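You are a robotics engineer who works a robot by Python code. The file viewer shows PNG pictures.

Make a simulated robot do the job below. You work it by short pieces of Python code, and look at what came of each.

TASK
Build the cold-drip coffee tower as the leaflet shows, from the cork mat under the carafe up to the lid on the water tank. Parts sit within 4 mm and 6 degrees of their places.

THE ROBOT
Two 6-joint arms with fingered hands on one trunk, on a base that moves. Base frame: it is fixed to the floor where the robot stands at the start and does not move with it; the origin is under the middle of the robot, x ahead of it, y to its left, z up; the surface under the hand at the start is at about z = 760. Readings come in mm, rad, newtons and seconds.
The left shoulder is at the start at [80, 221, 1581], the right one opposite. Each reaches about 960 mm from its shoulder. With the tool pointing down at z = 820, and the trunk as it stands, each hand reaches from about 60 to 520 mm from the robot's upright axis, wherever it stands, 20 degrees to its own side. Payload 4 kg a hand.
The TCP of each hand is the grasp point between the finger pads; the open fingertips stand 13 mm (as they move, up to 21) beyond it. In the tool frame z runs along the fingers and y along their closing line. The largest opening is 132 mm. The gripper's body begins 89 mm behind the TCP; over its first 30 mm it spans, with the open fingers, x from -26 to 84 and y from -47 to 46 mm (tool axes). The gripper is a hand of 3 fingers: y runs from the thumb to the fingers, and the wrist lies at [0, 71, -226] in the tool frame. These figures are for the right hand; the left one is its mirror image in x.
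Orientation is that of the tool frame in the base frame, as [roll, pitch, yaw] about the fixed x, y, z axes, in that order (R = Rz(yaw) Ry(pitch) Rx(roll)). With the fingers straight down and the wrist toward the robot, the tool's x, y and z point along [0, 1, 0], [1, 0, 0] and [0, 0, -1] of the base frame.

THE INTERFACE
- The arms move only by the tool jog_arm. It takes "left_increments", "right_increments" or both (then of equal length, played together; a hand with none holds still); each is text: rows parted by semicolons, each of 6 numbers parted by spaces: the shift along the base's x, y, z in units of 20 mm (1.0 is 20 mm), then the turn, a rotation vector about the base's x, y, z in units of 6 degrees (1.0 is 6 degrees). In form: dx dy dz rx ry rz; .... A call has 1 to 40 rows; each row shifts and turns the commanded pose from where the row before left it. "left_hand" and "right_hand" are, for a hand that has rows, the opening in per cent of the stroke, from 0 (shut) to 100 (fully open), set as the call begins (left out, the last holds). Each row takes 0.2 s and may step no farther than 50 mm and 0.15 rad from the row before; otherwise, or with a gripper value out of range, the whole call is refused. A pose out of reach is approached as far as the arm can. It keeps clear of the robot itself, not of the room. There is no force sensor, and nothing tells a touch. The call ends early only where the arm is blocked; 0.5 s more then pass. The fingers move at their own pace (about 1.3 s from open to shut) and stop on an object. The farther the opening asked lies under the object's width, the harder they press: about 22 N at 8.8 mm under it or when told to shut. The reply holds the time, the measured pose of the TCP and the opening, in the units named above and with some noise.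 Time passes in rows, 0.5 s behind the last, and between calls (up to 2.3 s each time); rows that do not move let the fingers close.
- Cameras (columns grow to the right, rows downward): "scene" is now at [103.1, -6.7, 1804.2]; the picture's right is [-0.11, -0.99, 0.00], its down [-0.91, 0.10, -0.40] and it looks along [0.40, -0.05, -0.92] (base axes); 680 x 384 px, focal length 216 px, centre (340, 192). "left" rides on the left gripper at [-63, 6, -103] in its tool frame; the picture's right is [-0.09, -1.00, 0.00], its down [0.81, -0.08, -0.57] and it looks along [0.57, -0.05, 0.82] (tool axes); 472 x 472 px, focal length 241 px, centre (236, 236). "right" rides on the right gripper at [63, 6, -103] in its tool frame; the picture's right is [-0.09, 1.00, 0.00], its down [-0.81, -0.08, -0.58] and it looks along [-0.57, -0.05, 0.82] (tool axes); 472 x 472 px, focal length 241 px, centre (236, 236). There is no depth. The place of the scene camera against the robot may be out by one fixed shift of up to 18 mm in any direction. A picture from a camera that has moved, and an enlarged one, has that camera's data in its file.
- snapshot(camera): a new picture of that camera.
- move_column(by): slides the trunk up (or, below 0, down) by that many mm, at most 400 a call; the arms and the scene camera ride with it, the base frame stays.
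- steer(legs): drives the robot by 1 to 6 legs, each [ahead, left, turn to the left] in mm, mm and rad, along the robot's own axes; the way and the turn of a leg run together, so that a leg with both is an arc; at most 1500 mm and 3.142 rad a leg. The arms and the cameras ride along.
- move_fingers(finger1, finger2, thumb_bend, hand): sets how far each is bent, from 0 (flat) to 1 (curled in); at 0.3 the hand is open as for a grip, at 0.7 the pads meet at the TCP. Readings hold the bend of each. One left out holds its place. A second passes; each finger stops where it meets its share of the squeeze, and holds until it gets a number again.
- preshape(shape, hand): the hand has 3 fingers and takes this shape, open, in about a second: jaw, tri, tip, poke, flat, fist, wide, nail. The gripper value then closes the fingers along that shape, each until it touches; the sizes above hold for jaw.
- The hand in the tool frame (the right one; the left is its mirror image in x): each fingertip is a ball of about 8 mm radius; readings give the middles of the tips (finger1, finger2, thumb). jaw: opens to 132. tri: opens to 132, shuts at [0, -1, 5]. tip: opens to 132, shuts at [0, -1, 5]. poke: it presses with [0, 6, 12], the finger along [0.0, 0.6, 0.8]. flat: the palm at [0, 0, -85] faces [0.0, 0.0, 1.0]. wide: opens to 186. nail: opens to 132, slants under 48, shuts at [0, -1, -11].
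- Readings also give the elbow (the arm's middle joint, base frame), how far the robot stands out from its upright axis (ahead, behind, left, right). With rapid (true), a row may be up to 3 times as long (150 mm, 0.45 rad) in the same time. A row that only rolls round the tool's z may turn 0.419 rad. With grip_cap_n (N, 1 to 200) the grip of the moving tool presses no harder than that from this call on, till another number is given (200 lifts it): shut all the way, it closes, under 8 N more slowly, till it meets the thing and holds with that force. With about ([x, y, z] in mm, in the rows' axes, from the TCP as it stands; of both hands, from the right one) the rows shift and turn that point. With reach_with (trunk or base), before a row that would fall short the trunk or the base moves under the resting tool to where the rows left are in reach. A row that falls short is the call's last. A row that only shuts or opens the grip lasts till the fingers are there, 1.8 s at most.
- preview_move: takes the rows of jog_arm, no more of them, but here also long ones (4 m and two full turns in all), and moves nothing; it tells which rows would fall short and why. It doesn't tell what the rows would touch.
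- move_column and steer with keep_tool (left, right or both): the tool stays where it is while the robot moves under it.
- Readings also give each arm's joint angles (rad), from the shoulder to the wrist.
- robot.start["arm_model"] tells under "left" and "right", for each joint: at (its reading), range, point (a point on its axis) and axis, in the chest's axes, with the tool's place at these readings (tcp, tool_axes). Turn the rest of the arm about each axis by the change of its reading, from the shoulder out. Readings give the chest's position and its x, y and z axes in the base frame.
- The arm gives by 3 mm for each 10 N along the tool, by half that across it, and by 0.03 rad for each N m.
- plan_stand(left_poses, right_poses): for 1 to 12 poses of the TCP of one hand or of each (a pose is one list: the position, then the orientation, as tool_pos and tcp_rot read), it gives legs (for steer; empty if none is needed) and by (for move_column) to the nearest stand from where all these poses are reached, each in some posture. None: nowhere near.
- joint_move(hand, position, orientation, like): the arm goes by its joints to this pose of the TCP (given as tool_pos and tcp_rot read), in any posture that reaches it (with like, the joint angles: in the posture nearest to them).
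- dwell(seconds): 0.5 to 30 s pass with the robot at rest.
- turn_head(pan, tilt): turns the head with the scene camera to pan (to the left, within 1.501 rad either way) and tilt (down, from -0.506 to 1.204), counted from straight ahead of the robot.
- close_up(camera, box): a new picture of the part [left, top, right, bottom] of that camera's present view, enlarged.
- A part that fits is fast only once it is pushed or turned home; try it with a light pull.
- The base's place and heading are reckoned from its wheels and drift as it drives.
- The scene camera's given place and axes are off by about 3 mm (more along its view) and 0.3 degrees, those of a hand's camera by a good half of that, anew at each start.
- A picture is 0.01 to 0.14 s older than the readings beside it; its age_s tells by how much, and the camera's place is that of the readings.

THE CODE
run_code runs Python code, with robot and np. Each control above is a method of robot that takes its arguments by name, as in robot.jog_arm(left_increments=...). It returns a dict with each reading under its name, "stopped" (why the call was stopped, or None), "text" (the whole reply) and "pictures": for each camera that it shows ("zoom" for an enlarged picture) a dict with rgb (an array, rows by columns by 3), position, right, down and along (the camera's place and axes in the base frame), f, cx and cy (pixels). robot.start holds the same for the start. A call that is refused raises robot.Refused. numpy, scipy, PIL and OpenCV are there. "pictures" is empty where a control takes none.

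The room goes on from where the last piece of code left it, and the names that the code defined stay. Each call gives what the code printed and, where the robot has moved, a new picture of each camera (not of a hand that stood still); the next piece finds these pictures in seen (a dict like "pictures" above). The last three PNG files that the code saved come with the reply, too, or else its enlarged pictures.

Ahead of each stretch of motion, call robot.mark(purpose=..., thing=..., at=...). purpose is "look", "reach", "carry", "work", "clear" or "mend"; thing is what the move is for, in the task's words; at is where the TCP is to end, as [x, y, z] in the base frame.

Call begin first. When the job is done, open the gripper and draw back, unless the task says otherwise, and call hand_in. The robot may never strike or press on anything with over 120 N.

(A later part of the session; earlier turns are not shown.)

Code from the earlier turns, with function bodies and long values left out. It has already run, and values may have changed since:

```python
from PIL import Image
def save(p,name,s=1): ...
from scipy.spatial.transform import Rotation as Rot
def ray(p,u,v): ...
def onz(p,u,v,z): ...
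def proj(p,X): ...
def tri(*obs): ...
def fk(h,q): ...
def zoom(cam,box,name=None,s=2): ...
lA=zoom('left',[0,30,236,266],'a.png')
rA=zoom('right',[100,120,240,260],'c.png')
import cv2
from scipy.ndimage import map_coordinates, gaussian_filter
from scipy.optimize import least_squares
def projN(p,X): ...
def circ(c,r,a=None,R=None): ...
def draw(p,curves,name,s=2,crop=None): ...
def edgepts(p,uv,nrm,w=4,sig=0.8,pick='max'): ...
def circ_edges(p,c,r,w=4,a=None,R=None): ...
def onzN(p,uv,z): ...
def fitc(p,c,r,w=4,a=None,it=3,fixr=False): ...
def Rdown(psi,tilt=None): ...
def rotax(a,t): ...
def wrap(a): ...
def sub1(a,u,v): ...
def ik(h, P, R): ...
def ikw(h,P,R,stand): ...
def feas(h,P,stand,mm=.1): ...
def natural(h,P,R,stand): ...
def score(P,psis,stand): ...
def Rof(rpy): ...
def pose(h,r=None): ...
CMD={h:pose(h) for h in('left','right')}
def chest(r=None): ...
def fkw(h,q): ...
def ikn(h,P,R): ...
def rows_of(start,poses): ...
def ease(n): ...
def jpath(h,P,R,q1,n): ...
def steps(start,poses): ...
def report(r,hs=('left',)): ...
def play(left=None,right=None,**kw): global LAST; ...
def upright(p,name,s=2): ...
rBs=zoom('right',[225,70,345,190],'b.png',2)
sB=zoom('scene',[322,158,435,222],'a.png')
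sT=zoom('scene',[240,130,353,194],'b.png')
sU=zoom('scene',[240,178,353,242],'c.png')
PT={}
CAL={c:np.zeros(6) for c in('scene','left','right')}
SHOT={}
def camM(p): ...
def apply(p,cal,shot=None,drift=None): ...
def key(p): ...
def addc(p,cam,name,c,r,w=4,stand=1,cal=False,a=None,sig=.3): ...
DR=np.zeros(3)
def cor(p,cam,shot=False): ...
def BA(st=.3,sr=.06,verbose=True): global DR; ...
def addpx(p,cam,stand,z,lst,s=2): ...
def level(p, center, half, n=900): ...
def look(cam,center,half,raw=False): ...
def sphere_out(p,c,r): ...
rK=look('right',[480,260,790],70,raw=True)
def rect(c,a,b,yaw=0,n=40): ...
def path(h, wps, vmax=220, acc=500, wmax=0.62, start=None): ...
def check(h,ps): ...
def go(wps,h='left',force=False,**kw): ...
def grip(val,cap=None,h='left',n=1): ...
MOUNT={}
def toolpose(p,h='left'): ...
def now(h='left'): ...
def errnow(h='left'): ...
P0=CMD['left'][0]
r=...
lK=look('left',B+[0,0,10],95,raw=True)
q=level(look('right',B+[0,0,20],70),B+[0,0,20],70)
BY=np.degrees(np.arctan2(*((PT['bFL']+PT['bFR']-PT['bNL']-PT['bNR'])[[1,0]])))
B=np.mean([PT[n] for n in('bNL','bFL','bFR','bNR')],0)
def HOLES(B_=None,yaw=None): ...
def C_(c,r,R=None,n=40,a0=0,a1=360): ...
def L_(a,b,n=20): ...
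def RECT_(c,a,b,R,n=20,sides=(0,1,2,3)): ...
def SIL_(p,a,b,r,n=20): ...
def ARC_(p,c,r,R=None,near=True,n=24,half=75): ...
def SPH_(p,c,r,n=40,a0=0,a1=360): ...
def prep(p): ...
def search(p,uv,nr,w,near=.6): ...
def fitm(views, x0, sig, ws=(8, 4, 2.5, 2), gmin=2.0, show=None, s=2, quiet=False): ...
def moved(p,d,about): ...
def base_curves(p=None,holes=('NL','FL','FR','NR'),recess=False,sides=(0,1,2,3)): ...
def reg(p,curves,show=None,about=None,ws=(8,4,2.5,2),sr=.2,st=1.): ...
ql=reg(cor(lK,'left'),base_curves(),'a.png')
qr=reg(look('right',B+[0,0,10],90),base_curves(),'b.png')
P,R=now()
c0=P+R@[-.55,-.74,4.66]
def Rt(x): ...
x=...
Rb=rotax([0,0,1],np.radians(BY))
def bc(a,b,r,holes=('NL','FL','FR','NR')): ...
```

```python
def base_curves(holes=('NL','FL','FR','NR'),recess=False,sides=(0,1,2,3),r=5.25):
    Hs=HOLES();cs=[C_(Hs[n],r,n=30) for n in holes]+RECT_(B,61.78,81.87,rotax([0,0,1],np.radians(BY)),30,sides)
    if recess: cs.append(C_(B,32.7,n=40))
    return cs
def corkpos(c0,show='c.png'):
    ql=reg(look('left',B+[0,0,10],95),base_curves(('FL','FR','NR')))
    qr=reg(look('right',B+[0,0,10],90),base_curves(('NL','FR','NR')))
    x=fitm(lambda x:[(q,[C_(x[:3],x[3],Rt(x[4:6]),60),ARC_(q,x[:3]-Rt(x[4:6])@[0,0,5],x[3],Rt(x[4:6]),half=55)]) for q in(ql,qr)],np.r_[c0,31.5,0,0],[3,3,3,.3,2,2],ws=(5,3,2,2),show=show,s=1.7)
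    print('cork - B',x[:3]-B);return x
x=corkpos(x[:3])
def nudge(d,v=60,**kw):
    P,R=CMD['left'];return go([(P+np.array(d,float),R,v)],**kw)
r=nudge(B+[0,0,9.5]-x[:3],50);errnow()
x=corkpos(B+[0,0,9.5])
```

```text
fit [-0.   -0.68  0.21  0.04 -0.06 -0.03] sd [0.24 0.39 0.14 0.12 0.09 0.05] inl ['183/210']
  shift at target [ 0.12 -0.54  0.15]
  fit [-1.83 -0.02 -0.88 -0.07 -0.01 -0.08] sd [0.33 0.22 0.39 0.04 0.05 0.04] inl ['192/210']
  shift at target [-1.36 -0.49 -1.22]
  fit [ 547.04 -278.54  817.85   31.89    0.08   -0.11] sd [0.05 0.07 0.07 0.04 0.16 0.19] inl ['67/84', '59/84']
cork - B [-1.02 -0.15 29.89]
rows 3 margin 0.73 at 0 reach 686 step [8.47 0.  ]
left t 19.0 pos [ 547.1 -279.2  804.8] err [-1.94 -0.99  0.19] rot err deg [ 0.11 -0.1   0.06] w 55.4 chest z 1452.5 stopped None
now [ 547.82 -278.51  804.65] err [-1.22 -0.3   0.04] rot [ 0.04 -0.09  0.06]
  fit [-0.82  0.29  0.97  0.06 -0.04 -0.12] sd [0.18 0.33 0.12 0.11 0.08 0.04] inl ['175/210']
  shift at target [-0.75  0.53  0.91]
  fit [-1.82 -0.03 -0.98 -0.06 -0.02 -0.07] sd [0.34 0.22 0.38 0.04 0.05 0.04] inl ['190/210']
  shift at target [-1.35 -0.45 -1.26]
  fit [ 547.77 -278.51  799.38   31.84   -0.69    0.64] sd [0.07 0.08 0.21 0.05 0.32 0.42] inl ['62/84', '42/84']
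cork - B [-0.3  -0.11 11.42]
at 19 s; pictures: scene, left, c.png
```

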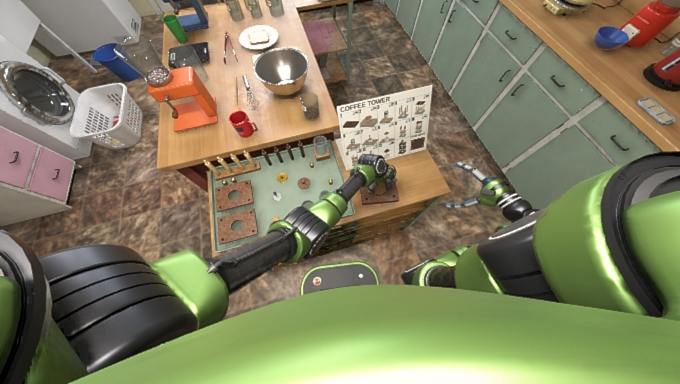

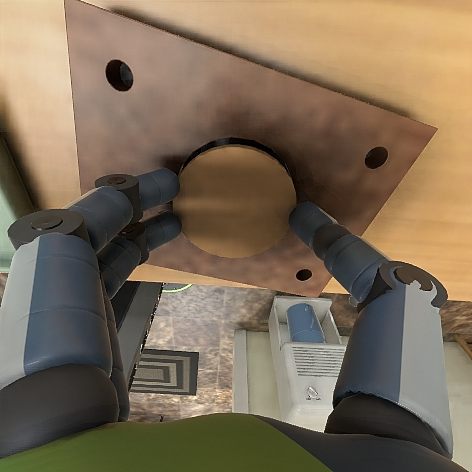

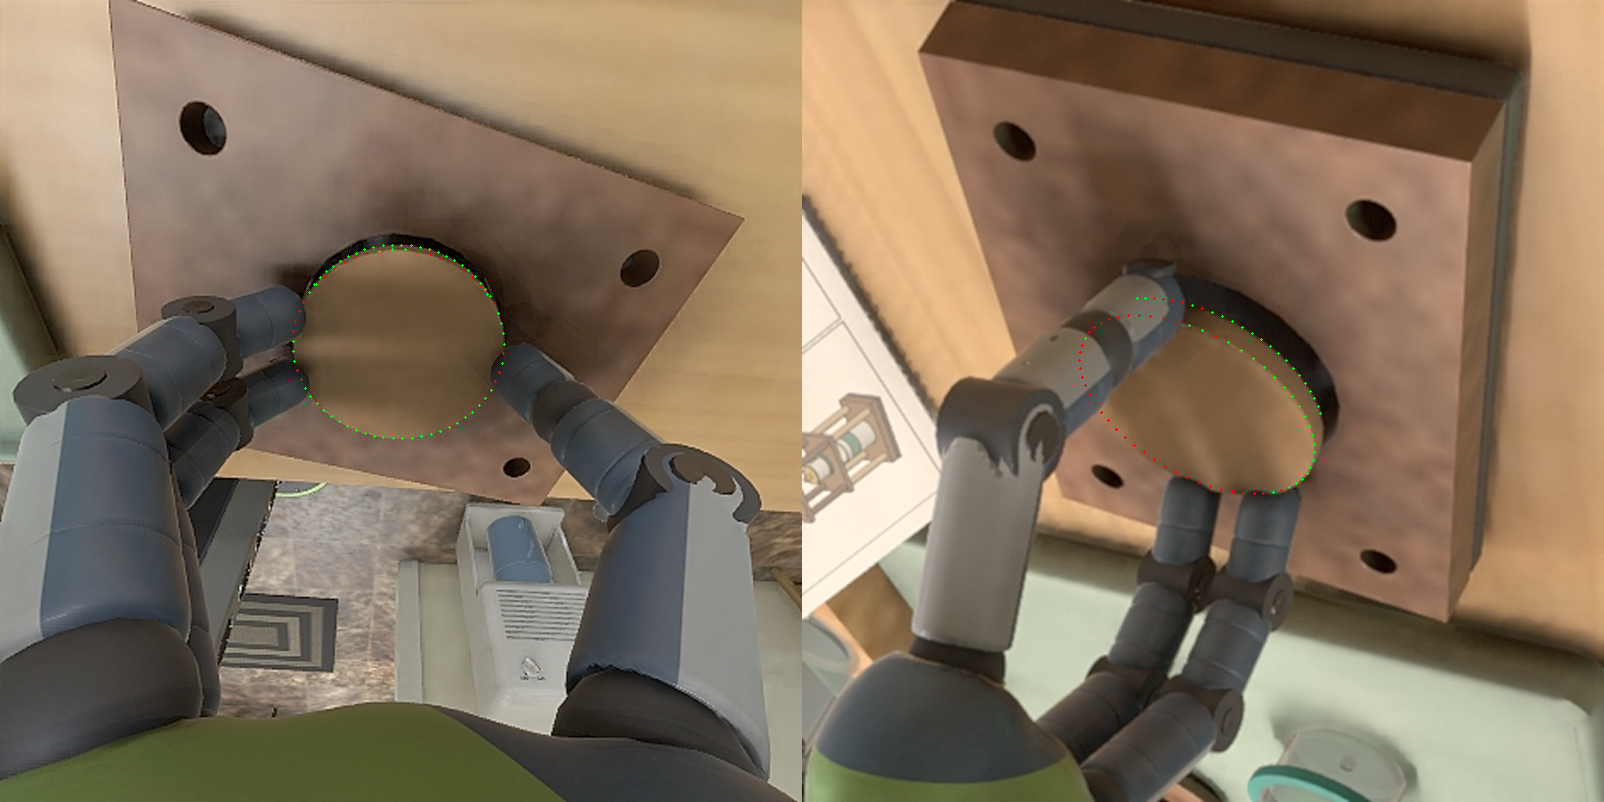

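```python
q=level(look('right',B+[0,0,5],50),B+[0,0,5],50);q['rgb']=(255*(q['rgb']/255)**.7).astype('uint8');draw(q,[],'a.png',1)
```

```text
at 19 s; pictures: a.png
```

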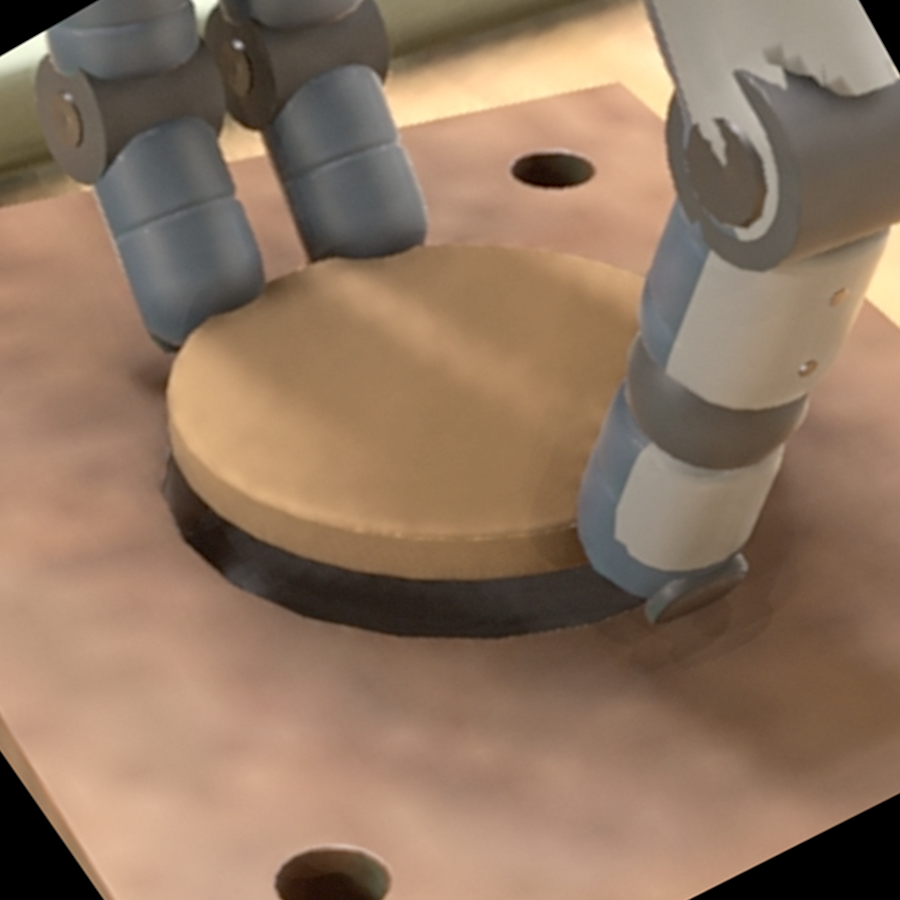

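```python
r=nudge([0.3,0.1,-2.0],30)
robot.mark(purpose='clear',thing='cork mat',at=CMD['left'][0].tolist())
r=grip(60);errnow()
q=level(look('right',B+[0,0,5],55),B+[0,0,0],55);q['rgb']=(255*(q['rgb']/255)**.7).astype('uint8');draw(q,[circ(B-[0,0,9],31.7)],'a.png',1)
def cyl(p,c,z0,z1,r,top=True,bot=True):
    cs=SIL_(p,[c[0],c[1],z0],[c[0],c[1],z1],r)
    if top: cs.append(C_([c[0],c[1],z1],r))
    if bot: cs.append(ARC_(p,[c[0],c[1],z0],r))
    return cs
vs=[cor(sU,'scene',True),cor(rK,'right',True)]
c=onz(vs[0],822/2,340/2,855);print(c)
x=fitm(lambda x:[(p,cyl(p,x,x[2],x[3],x[4])+[ARC_(p,[x[0],x[1],x[5]],x[4]+.2),ARC_(p,[x[0],x[1],x[6]],x[4]+.2)]) for p in vs],[c[0],c[1],768,852,29.5,815,838],[5]*7,ws=(14,10,6,3,2),show='b.png',s=1.6)
CAR=x
```

```text
rows 1 margin 0.78 at 0 reach 687 step [2.02 0.  ]
left t 19.6 pos [ 547.2 -279.6  802.9] err [-2.14 -1.49  0.29] rot err deg [ 0.11 -0.1   0.06] w 55.4 chest z 1452.5 stopped None
left t 20.7 pos [ 547.2 -279.6  803. ] err [-2.14 -1.49  0.39] rot err deg [ 0.11 -0.1   0.06] w 77.5 chest z 1452.5 stopped None
tips [[-11.4, 46.7, 4.6], [11.9, 46.9, 5.5], [0.0, -48.0, 4.3]] [0.46, 0.47, 0.47]
now [ 546.77 -277.54  802.71] err [-2.57  0.58  0.1 ] rot [ 0.05 -0.13  0.  ]
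[475.1   35.29 855.  ]
  fit [480.01  37.86 768.   847.    28.93 813.19 834.81] sd [0.04 0.08 0.1  0.08 0.04 0.08 0.07] inl ['117/152', '137/152']
at 21 s; pictures: scene, left, a.png, b.png
```

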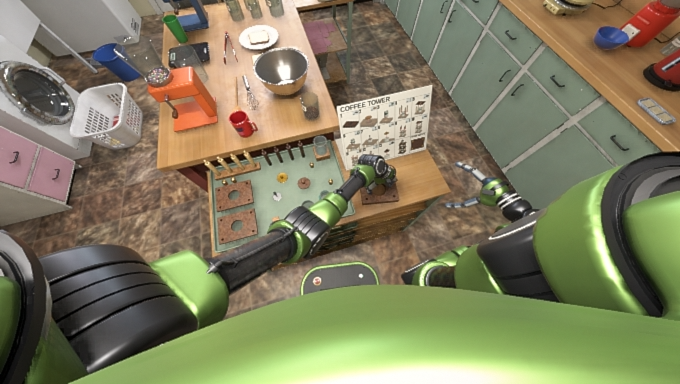

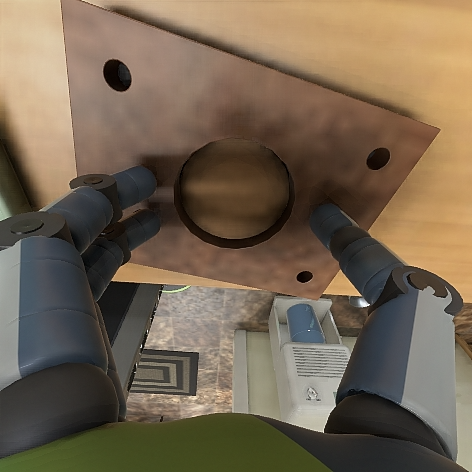

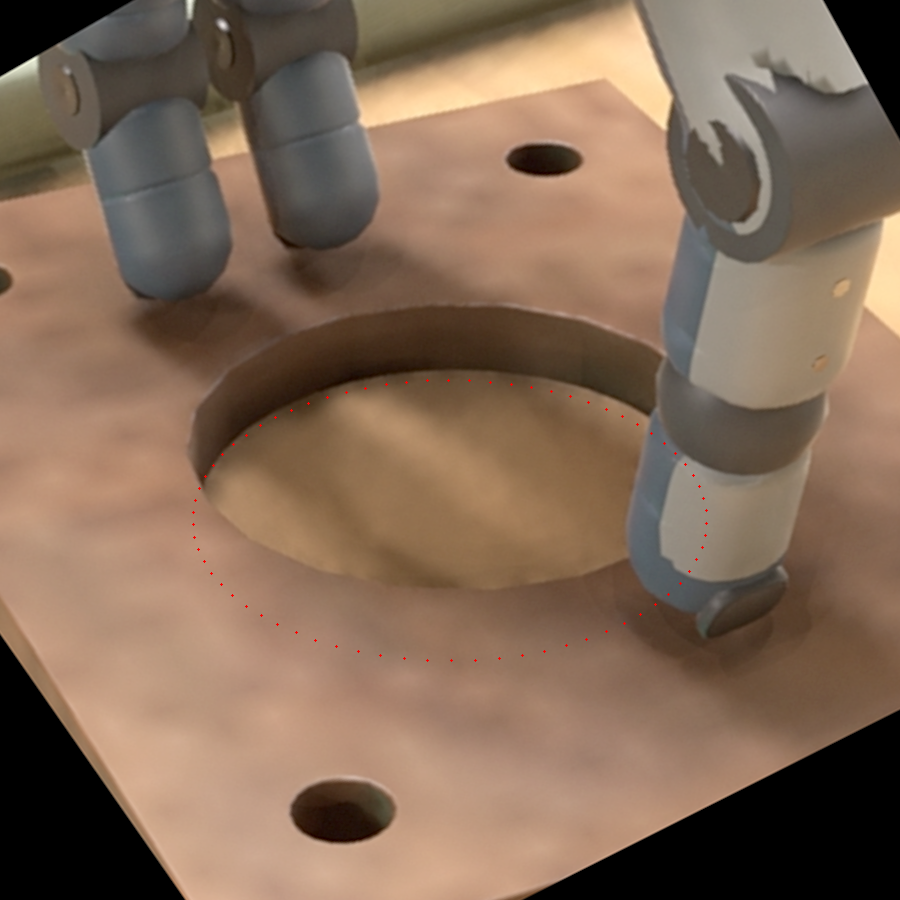

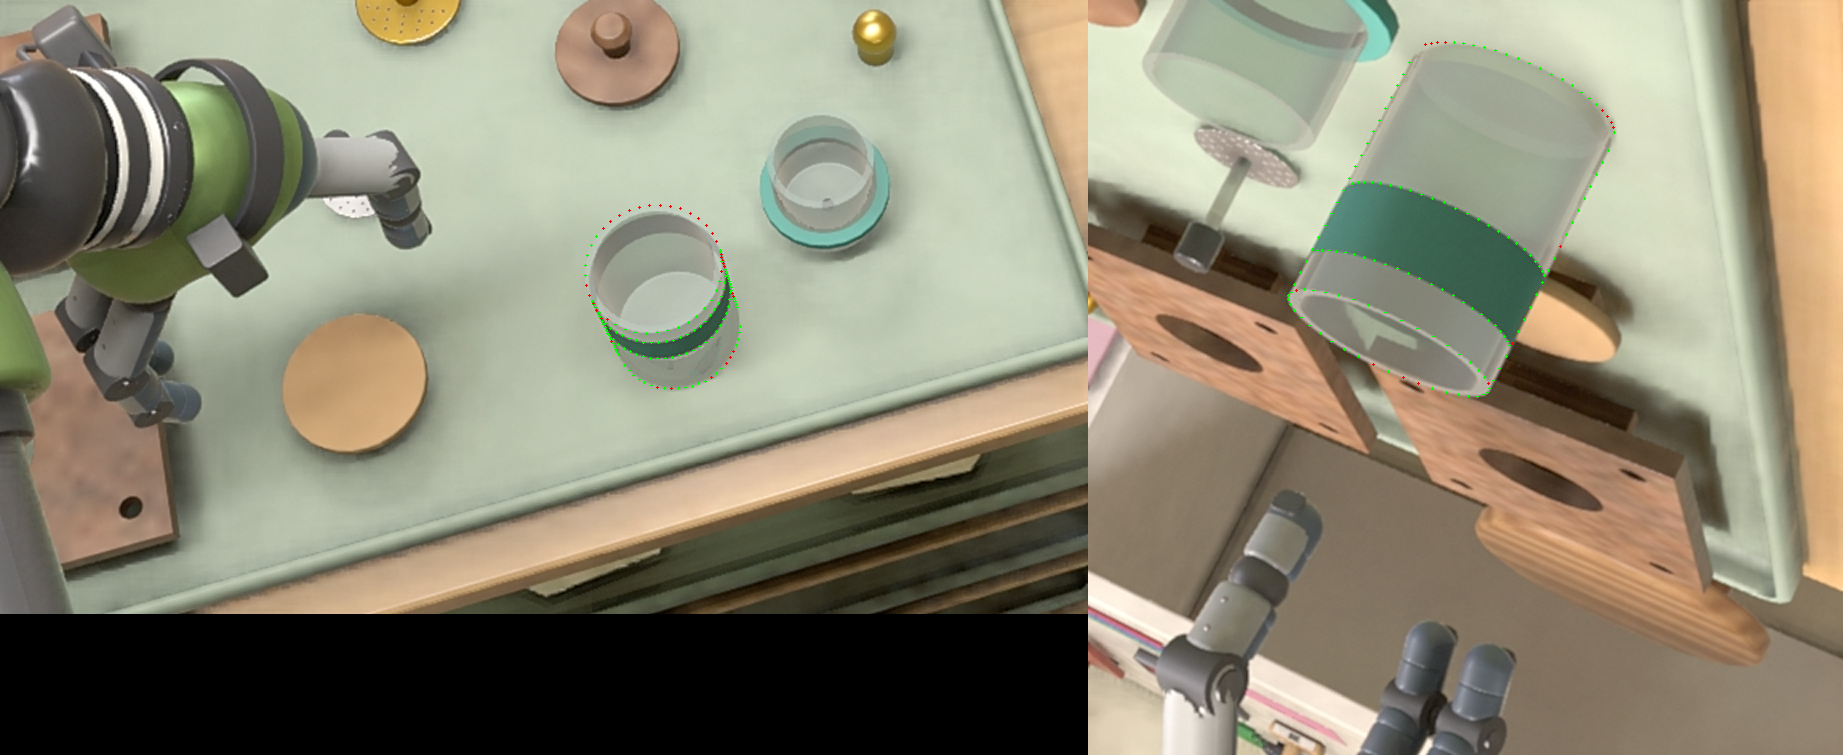

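```python
ql=reg(look('left',B,95),base_curves(('FL','FR','NR')))
x=fitm(lambda x:[(ql,[C_(x[:3],31.7,Rt(x[3:5]),60)])],np.r_[B-[0,0,9],0,0],[2,2,2,2,2],ws=(4,3,2));print('cork',x[:3]-B)
G=np.array([479.6,37.6,835.5]);P0=CMD['left'][0]
robot.mark(purpose='reach',thing='carafe',at=G.tolist())
r=go([(P0+[0,0,12],None,120),([P0[0]-5,P0[1]+20,890],None,None,60),([G[0],G[1],890],Rdown(105),None,35),(G,None,90)],left_hand=62)
P,R=errnow()
vs=[look('left',[480,38,820],60),look('right',[480,38,820],60),look('scene',[480,38,820],60)]
def carm(p,x): return cyl(p,x,x[2],x[3],x[4])+[ARC_(p,[x[0],x[1],x[5]],x[4]+.2),ARC_(p,[x[0],x[1],x[6]],x[4]+.2)]
x=fitm(lambda x:[(p,carm(p,x)) for p in vs[:2]],CAR,[3,3,1,1,1,1,1],ws=(10,6,3,2),show='b.png',s=1.7);print(R.T@([x[0],x[1],x[3]]-P))
```

```text
fit [ 0.17 -0.45  0.87 -0.02 -0.01 -0.04] sd [0.18 0.32 0.12 0.11 0.08 0.04] inl ['181/210']
  shift at target [ 0.19 -0.45  0.86]
  fit [ 547.6  -278.39  778.61   -0.78   -0.18] sd [0.19 0.16 0.49 0.7  0.75] inl ['48/60']
cork [-0.46  0.   -9.35]
rows 14 margin 0.56 at 9 reach 682 step [40.89  0.01]
left t 23.9 pos [477.7  37.6 834.3] err [-1.9  0.  -1.2] rot err deg [ 0.12  0.33 -0.07] w 81.3 chest z 1452.6 stopped None
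now [476.75  39.84 833.63] err [-2.85  2.24 -1.87] rot [ 0.13  0.3  -0.11]
  fit [481.22  39.63 768.14 847.8   28.3  814.11 835.73] sd [0.04 0.03 0.13 0.07 0.03 0.08 0.09] inl ['116/152', '66/152']
[ -4.21  -1.3  -14.2 ]
at 24 s; pictures: scene, left, b.png
```

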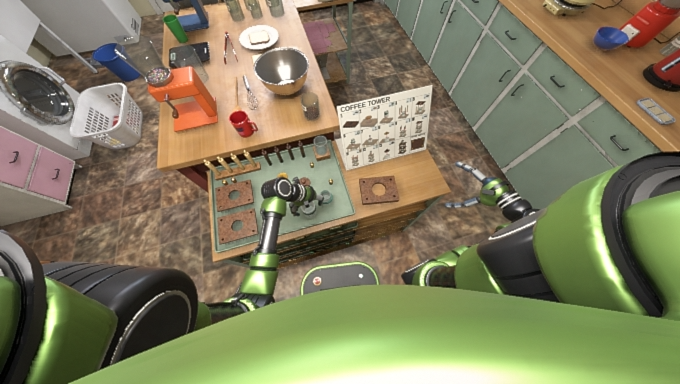

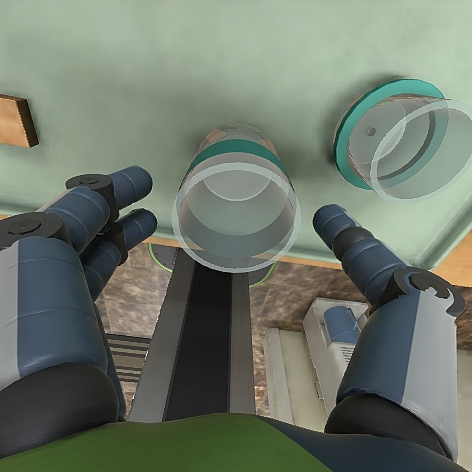

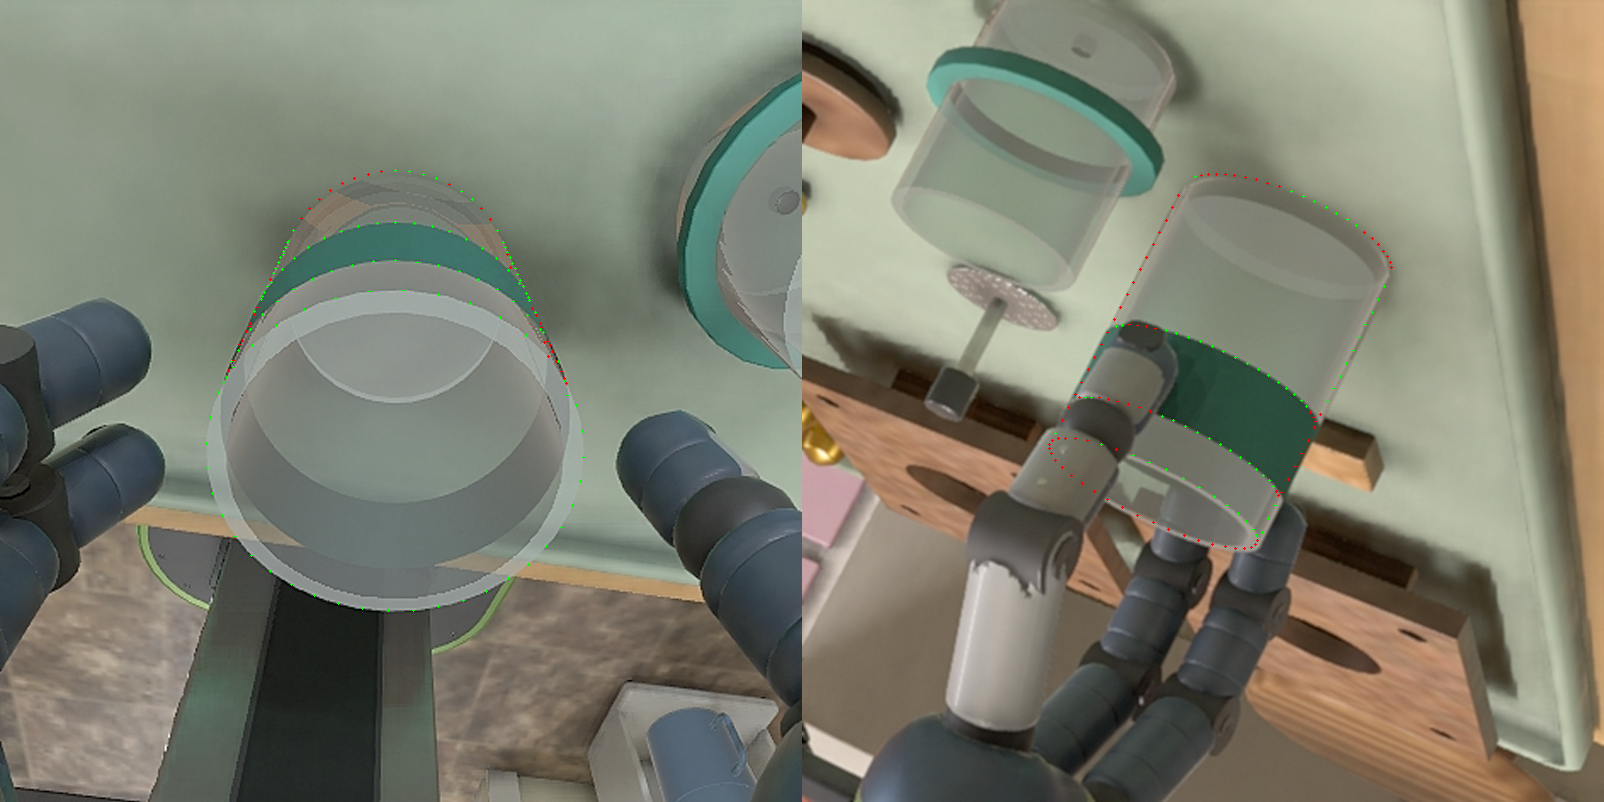

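```python
MOUNT['left']=(np.array([-63,6,-103.]),MOUNT['left'][1])
def sync():
    P,R=now();Pj,Rj=pose('left');CMD['left']=((P+Pj)/2,CMD['left'][1]);return CMD['left'][0]
P,R=now();d=np.array([x[0],x[1],0])-[P[0],P[1],0];print(d)
r=nudge(d*.95,40)
r=grip(25,cap=14);P,R=errnow()
p=look('left',[480,38,820],60)
x=fitm(lambda x:[(p,carm(p,x))],np.r_[x[:4],28.4,x[5:]],[3,3,1,1,.1,1,1],ws=(6,3,2),show='b.png',s=1.7);CT=R.T@([x[0],x[1],x[3]]-P);print('carafe top in tool',CT)
```

```text
[4.   1.19 0.  ]
rows 1 margin 0.65 at 0 reach 513 step [3.96 0.  ]
left t 24.7 pos [483.   38.7 834.6] err [-0.4  -0.03 -0.9 ] rot err deg [ 0.15  0.22 -0.07] w 81.3 chest z 1452.6 stopped None
left t 26.0 pos [481.8  39.  834.2] err [-1.6   0.27 -1.3 ] rot err deg [ 0.15  0.22 -0.07] w 50.0 chest z 1452.6 stopped None
tips [[-11.9, 32.4, 4.4], [12.8, 33.8, 4.9], [-0.1, -33.5, 2.8]] [0.55, 0.54, 0.55]
now [482.32  38.54 833.46] err [-1.08 -0.19 -2.04] rot [ 0.21  0.23 -0.16]
  fit [480.63  40.28 768.59 848.12  28.43 813.79 835.88] sd [0.17 0.07 0.81 0.26 0.08 0.44 0.36] inl ['94/152']
carafe top in tool [  1.23   2.18 -14.65]
at 26 s; pictures: scene, left, b.png
```

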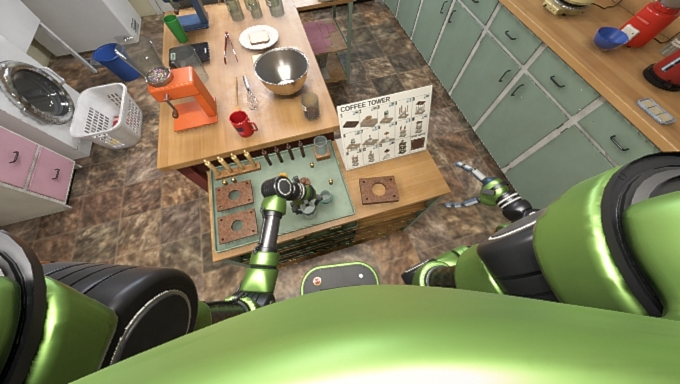

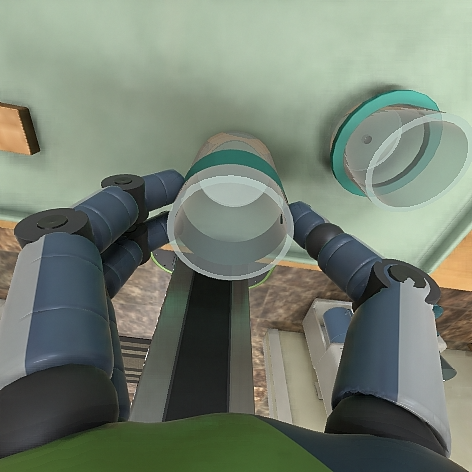

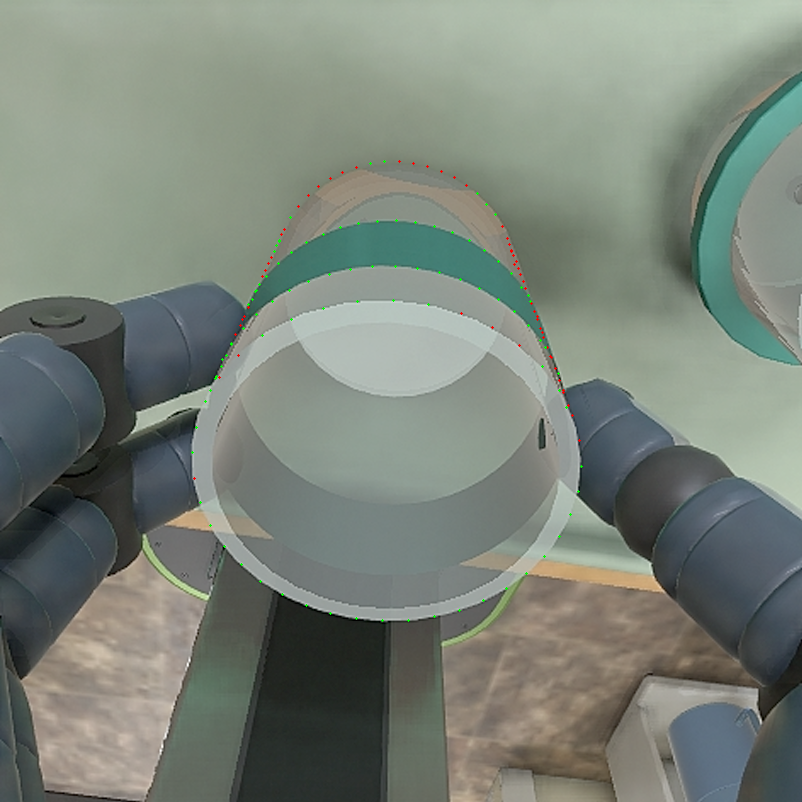

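```python
sync();P0=CMD['left'][0];R1=Rdown(100)
Tg=B+[0,0,12+79.5]-R1@CT
robot.mark(purpose='carry',thing='carafe',at=(Tg-[0,0,21]).tolist())
r=go([(P0+[0,0,12],None,70),([P0[0],P0[1],920],None,None,30),([Tg[0],Tg[1],920],R1,None,40),(Tg,None,100)])
P,R=errnow()
def body(p,c,Rm,spec):
    # spec: list of (kind,z,r[,z1]) in the part's frame
    cs=[]
    for s in spec:
        o=np.array(c)+Rm@[0,0,s[1]]
        if s[0]=='c': cs.append(C_(o,s[2],Rm))
        elif s[0]=='n': cs.append(ARC_(p,o,s[2],Rm,True,half=s[3] if len(s)>3 else 70))
        elif s[0]=='f': cs.append(ARC_(p,o,s[2],Rm,False,half=s[3] if len(s)>3 else 70))
        elif s[0]=='s': cs+=SIL_(p,o,np.array(c)+Rm@[0,0,s[3]],s[2])
    return cs
CARS=[('c',79.5,28.4),('c',79.5,25.4),('s',0,28.4,79.5),('n',0,28.4),('n',45.7,28.7),('n',67.4,28.7)]
ql=reg(look('left',B+[0,0,30],100),base_curves(('FL','FR','NR')))
qr=reg(look('right',B+[0,0,30],100),base_curves(('NL','FR','NR')))
c0=P+R@CT-[0,0,79.5]
x=fitm(lambda x:[(q,body(q,x[:3],Rt(x[3:5]),CARS)) for q in(ql,qr)],np.r_[c0,0,0],[3,3,3,3,3],ws=(8,5,3,2),show='c.png',s=1.7);print('bottom - B',x[:3]-B)
```

```text
rows 14 margin 0.5 at 3 reach 654 step [42.73  0.01]
left t 29.3 pos [ 550.6 -281.5  867.7] err [ 0.94 -1.18  2.89] rot err deg [-0.04  0.05  0.  ] w 49.3 chest z 1451.8 stopped None
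now [ 551.17 -281.27  867.72] err [ 1.52 -0.95  2.91] rot [-0.08 -0.   -0.12]
  fit [-0.84  0.   -0.14 -0.03 -0.01  0.01] sd [0.41 0.55 0.19 0.14 0.12 0.06] inl ['162/210']
  shift at target [-0.8  -0.11 -0.15]
  fit [-1.84  0.17 -0.77 -0.1  -0.01 -0.09] sd [0.35 0.24 0.44 0.05 0.05 0.05] inl ['185/210']
  shift at target [-1.27 -0.47 -1.3 ]
  fit [ 549.08 -280.31  800.94   -0.57   -0.53] sd [0.1  0.1  0.05 0.09 0.08] inl ['115/192', '111/192']
bottom - B [ 1.02 -1.92 12.98]
at 29 s; pictures: scene, left, c.png
```

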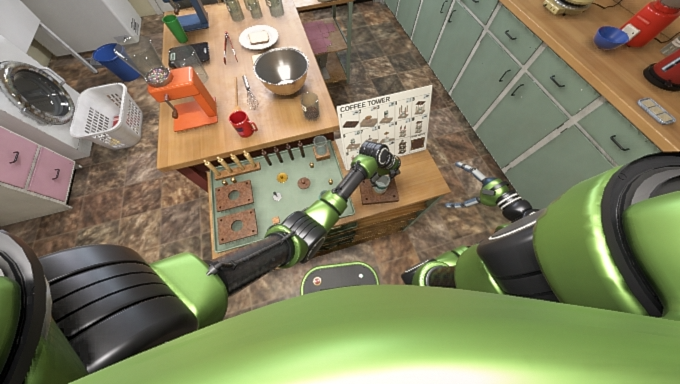

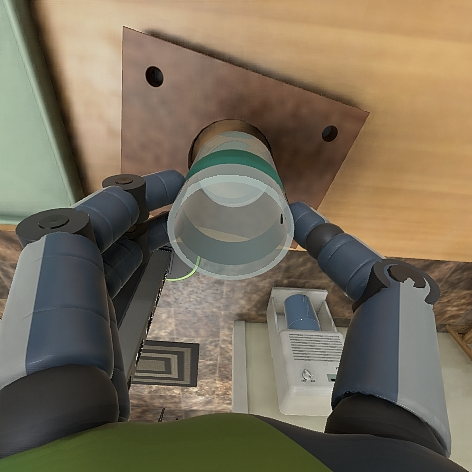

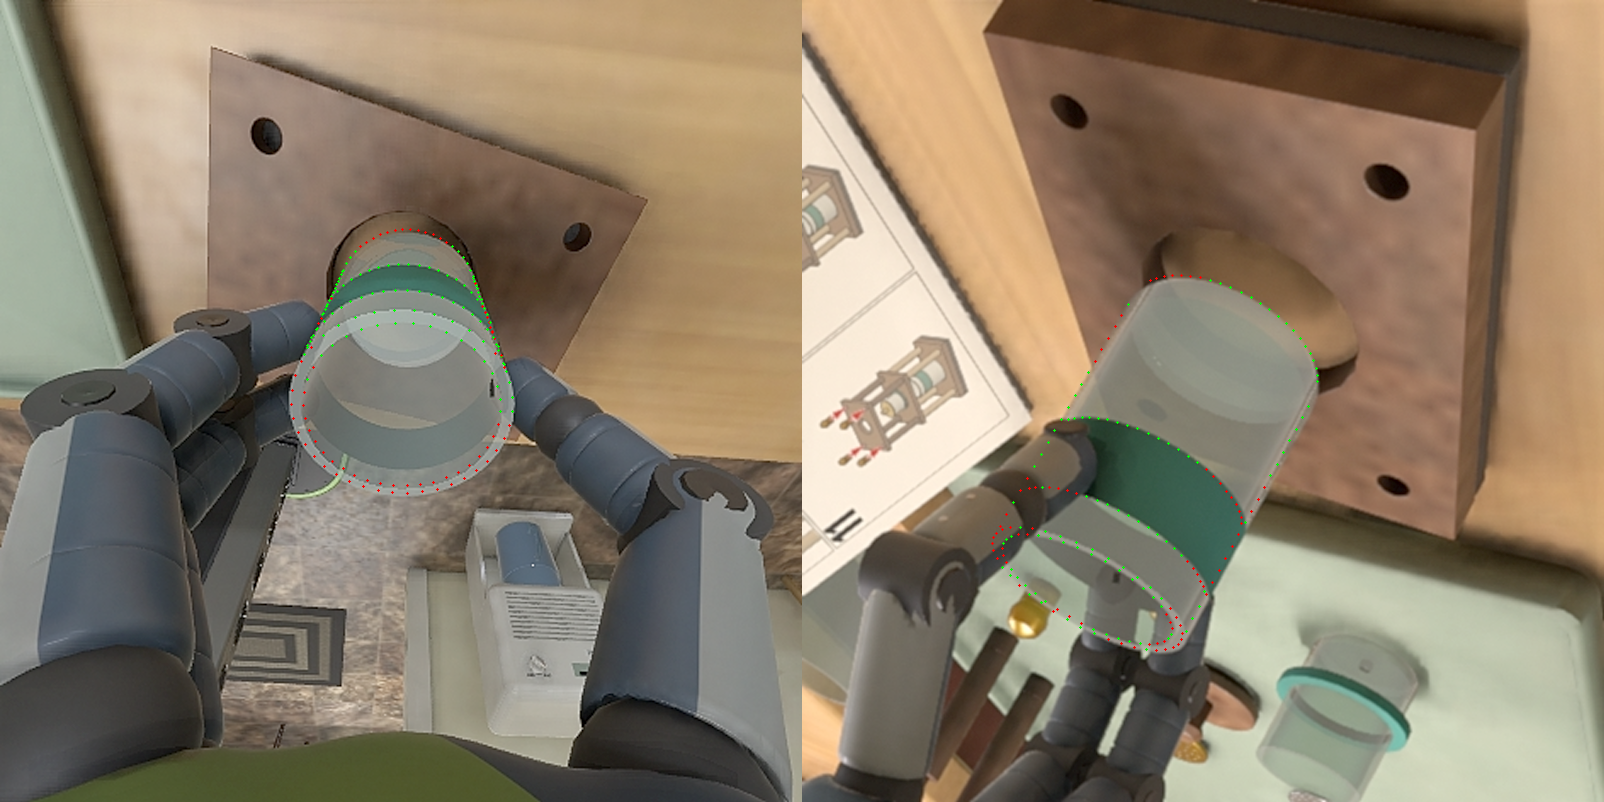

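```python
CMD['left']=(CMD['left'][0]+[1.35,0,1.67],CMD['left'][1])
def cars(h,r): return [('c',h,r),('s',0,r,h),('n',0,r),('n',h-33.8,r+.3),('n',h-12.1,r+.3)]
x=fitm(lambda x:[(q,body(q,x[:3],Rt(x[3:5]),cars(x[5],x[6]))) for q in(ql,qr)],np.r_[x[:5],80,28.8],[3,3,3,3,3,2,1],ws=(5,3,2),show='c.png',s=1.7);print('bottom - B',x[:3]-B)
d=B-[0,0,9.2]-x[:3];print(d)
P0,R0_=CMD['left'];Rc=Rt(-x[3:5]);P,R=now();dP=(Rc-np.eye(3))@(P-x[:3])
r=go([(P0+dP+[d[0],d[1],-8],Rc@R0_,60,4),(P0+dP+d-[0,0,.3],None,35)]);errnow()
ql=reg(look('left',B+[0,0,30],100),base_curves(('FL','FR','NR')))
qr=reg(look('right',B+[0,0,30],100),base_curves(('NL','FR','NR')))
CS=cars(x[5],x[6])[:2]+cars(x[5],x[6])[3:];CH=x[5]
x=fitm(lambda x:[(q,body(q,x[:3],Rt(x[3:5]),CS)) for q in(ql,qr)],np.r_[B-[0,0,9],0,0],[3,3,3,3,3],ws=(8,5,3,2),show='b.png',s=1.7);print('bottom - B',x[:3]-B)
```

```text
fit [ 548.03 -280.76  802.03   -0.94   -0.2    78.48   29.  ] sd [0.09 0.1  0.12 0.09 0.07 0.12 0.03] inl ['131/152', '114/152']
bottom - B [-0.03 -2.37 14.07]
[  0.03   2.37 -23.27]
rows 4 margin 0.65 at 0 reach 665 step [6.62 0.01]
left t 30.4 pos [ 551.1 -280.3  845.2] err [-0.17 -1.27  2.32] rot err deg [ 0.03 -0.26  0.  ] w 49.3 chest z 1452.0 stopped None
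now [ 551.35 -280.12  845.13] err [ 0.09 -1.08  2.25] rot [ 0.09 -0.18 -0.07]
  fit [-0.41 -0.42  0.42  0.04 -0.01  0.04] sd [0.36 0.49 0.17 0.14 0.12 0.06] inl ['161/210']
  shift at target [-0.39 -0.35  0.4 ]
  fit [-1.87  0.16 -0.79 -0.09 -0.02 -0.09] sd [0.36 0.24 0.43 0.05 0.06 0.05] inl ['179/210']
  shift at target [-1.3  -0.44 -1.26]
  fit [ 548.34 -278.73  780.57    0.02    0.07] sd [0.11 0.12 0.05 0.1  0.09] inl ['112/128', '93/128']
bottom - B [ 0.28 -0.34 -7.39]
at 30 s; pictures: scene, left, c.png, b.png
```

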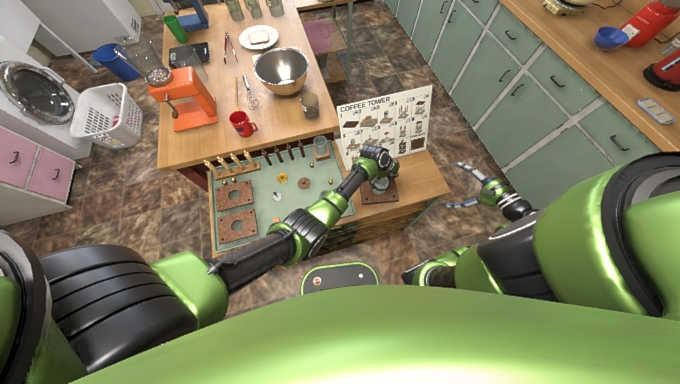

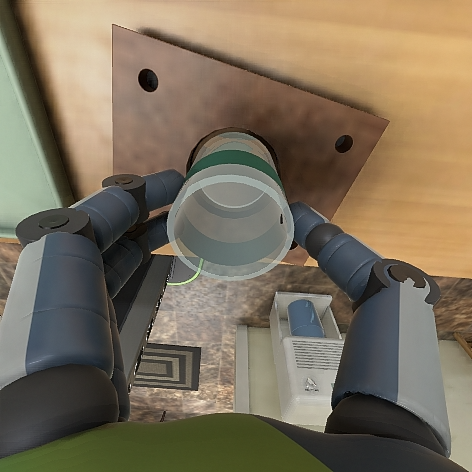

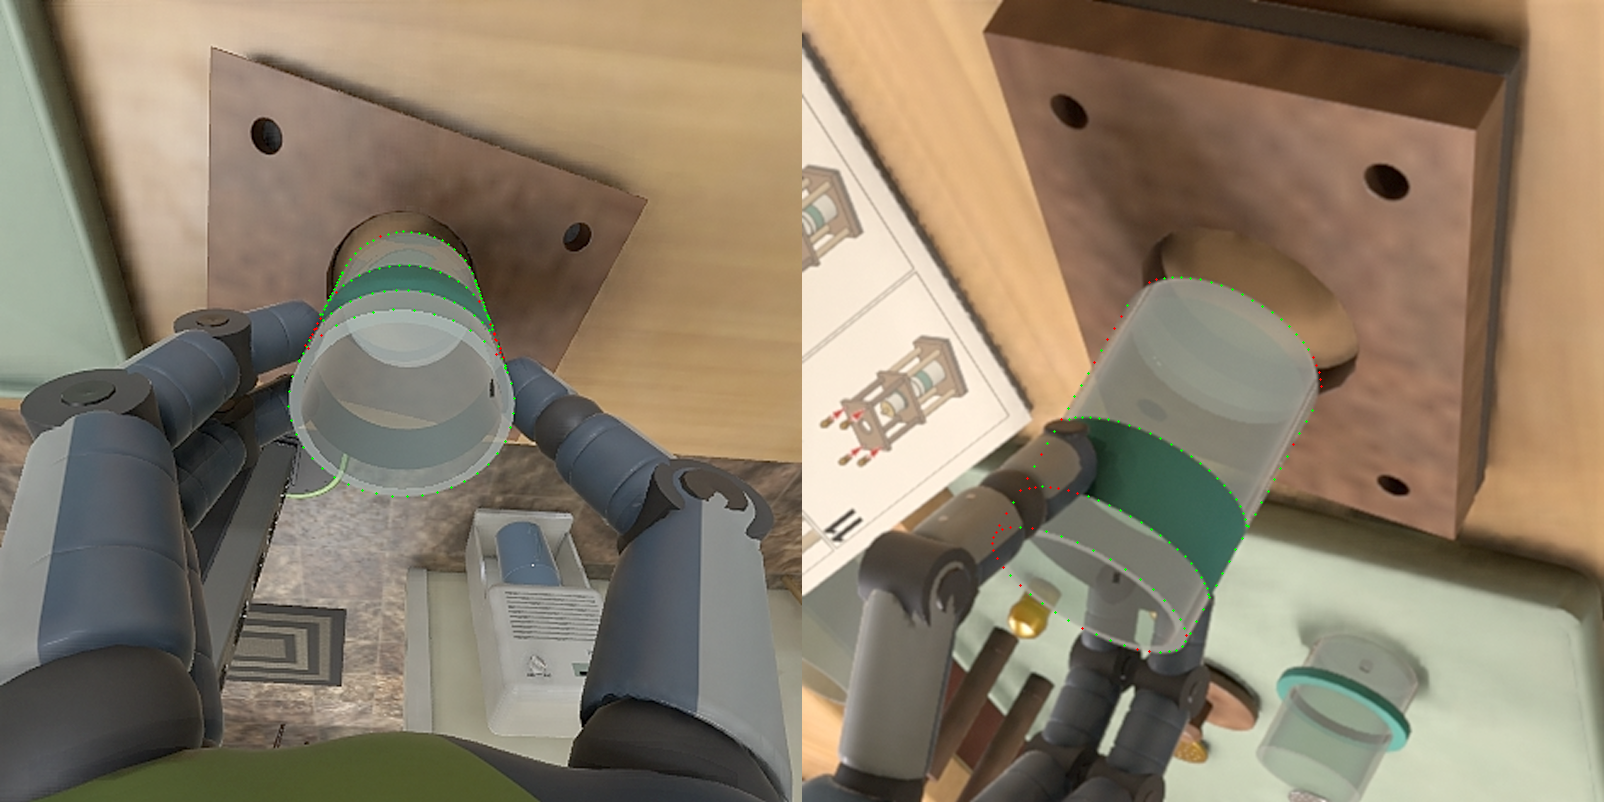

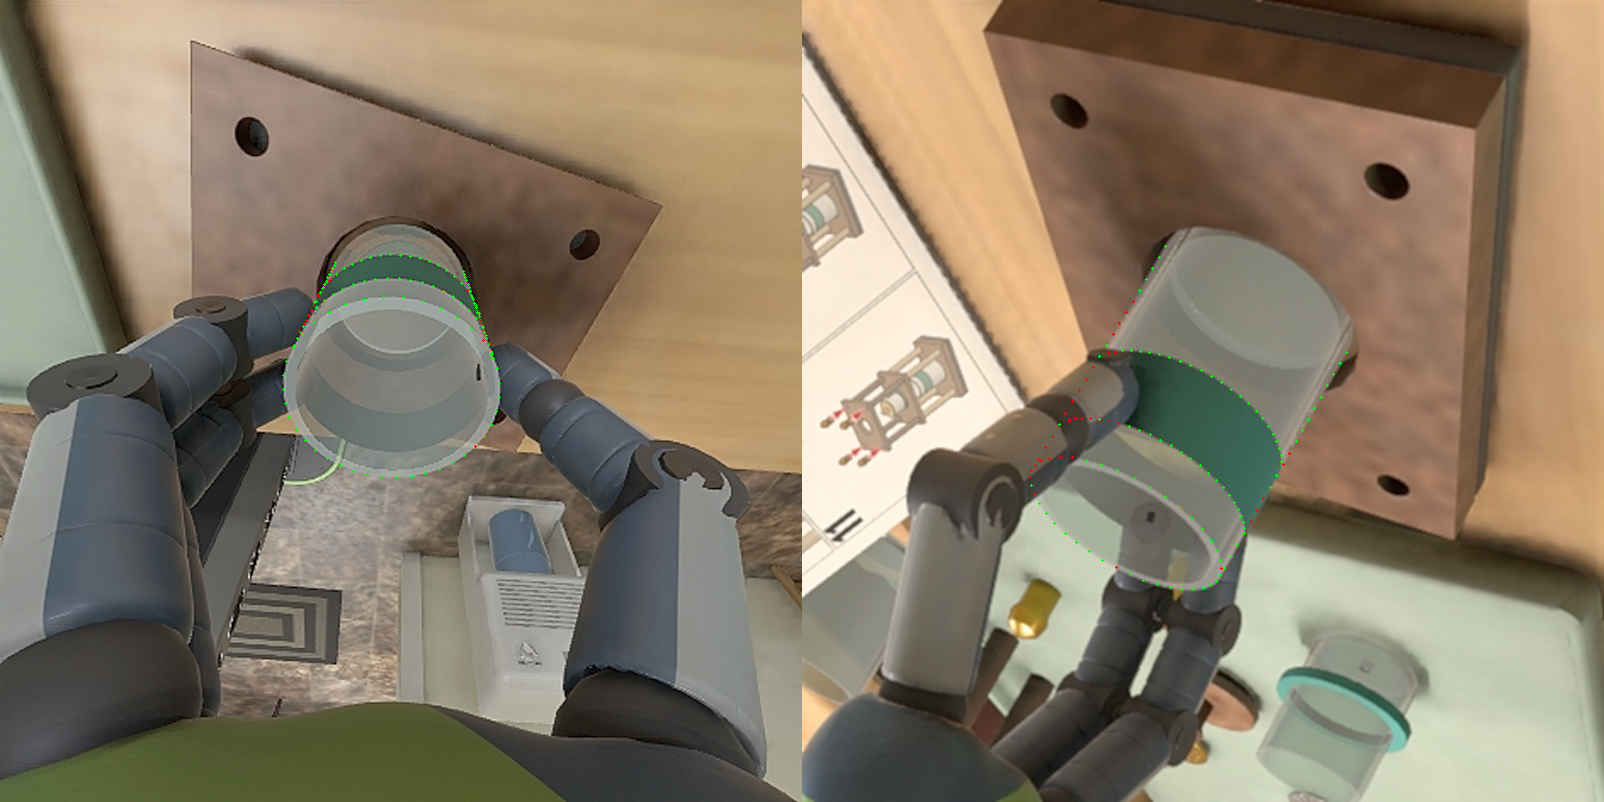

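```python
sP=look('scene',[715,355,840],110);save(sP,'a.png',2)
rP=look('right',[715,355,840],110);q=level(rP,[715,300,850],130);draw(q,[],'b.png',1)
lA0=apply(lA,CAL['left'],SHOT.get(key(lA)),DR)
print(tri((lA0,153/2,223/2),(cor(sT,'scene',True),82/2,286/2)),tri((lA0,52/2,232/2),(cor(sT,'scene',True),58/2,252/2)),tri((lA0,415/2,200/2),(cor(sT,'scene',True),181/2,430/2)))
```

```text
(array([734.42, 283.91, 886.39]), [0.3, 0.3]) (array([734.44, 283.87, 908.01]), [0.0, 0.0]) (array([736.46, 285.12, 783.78]), [0.3, 0.3])
at 30 s; pictures: a.png, b.png
```

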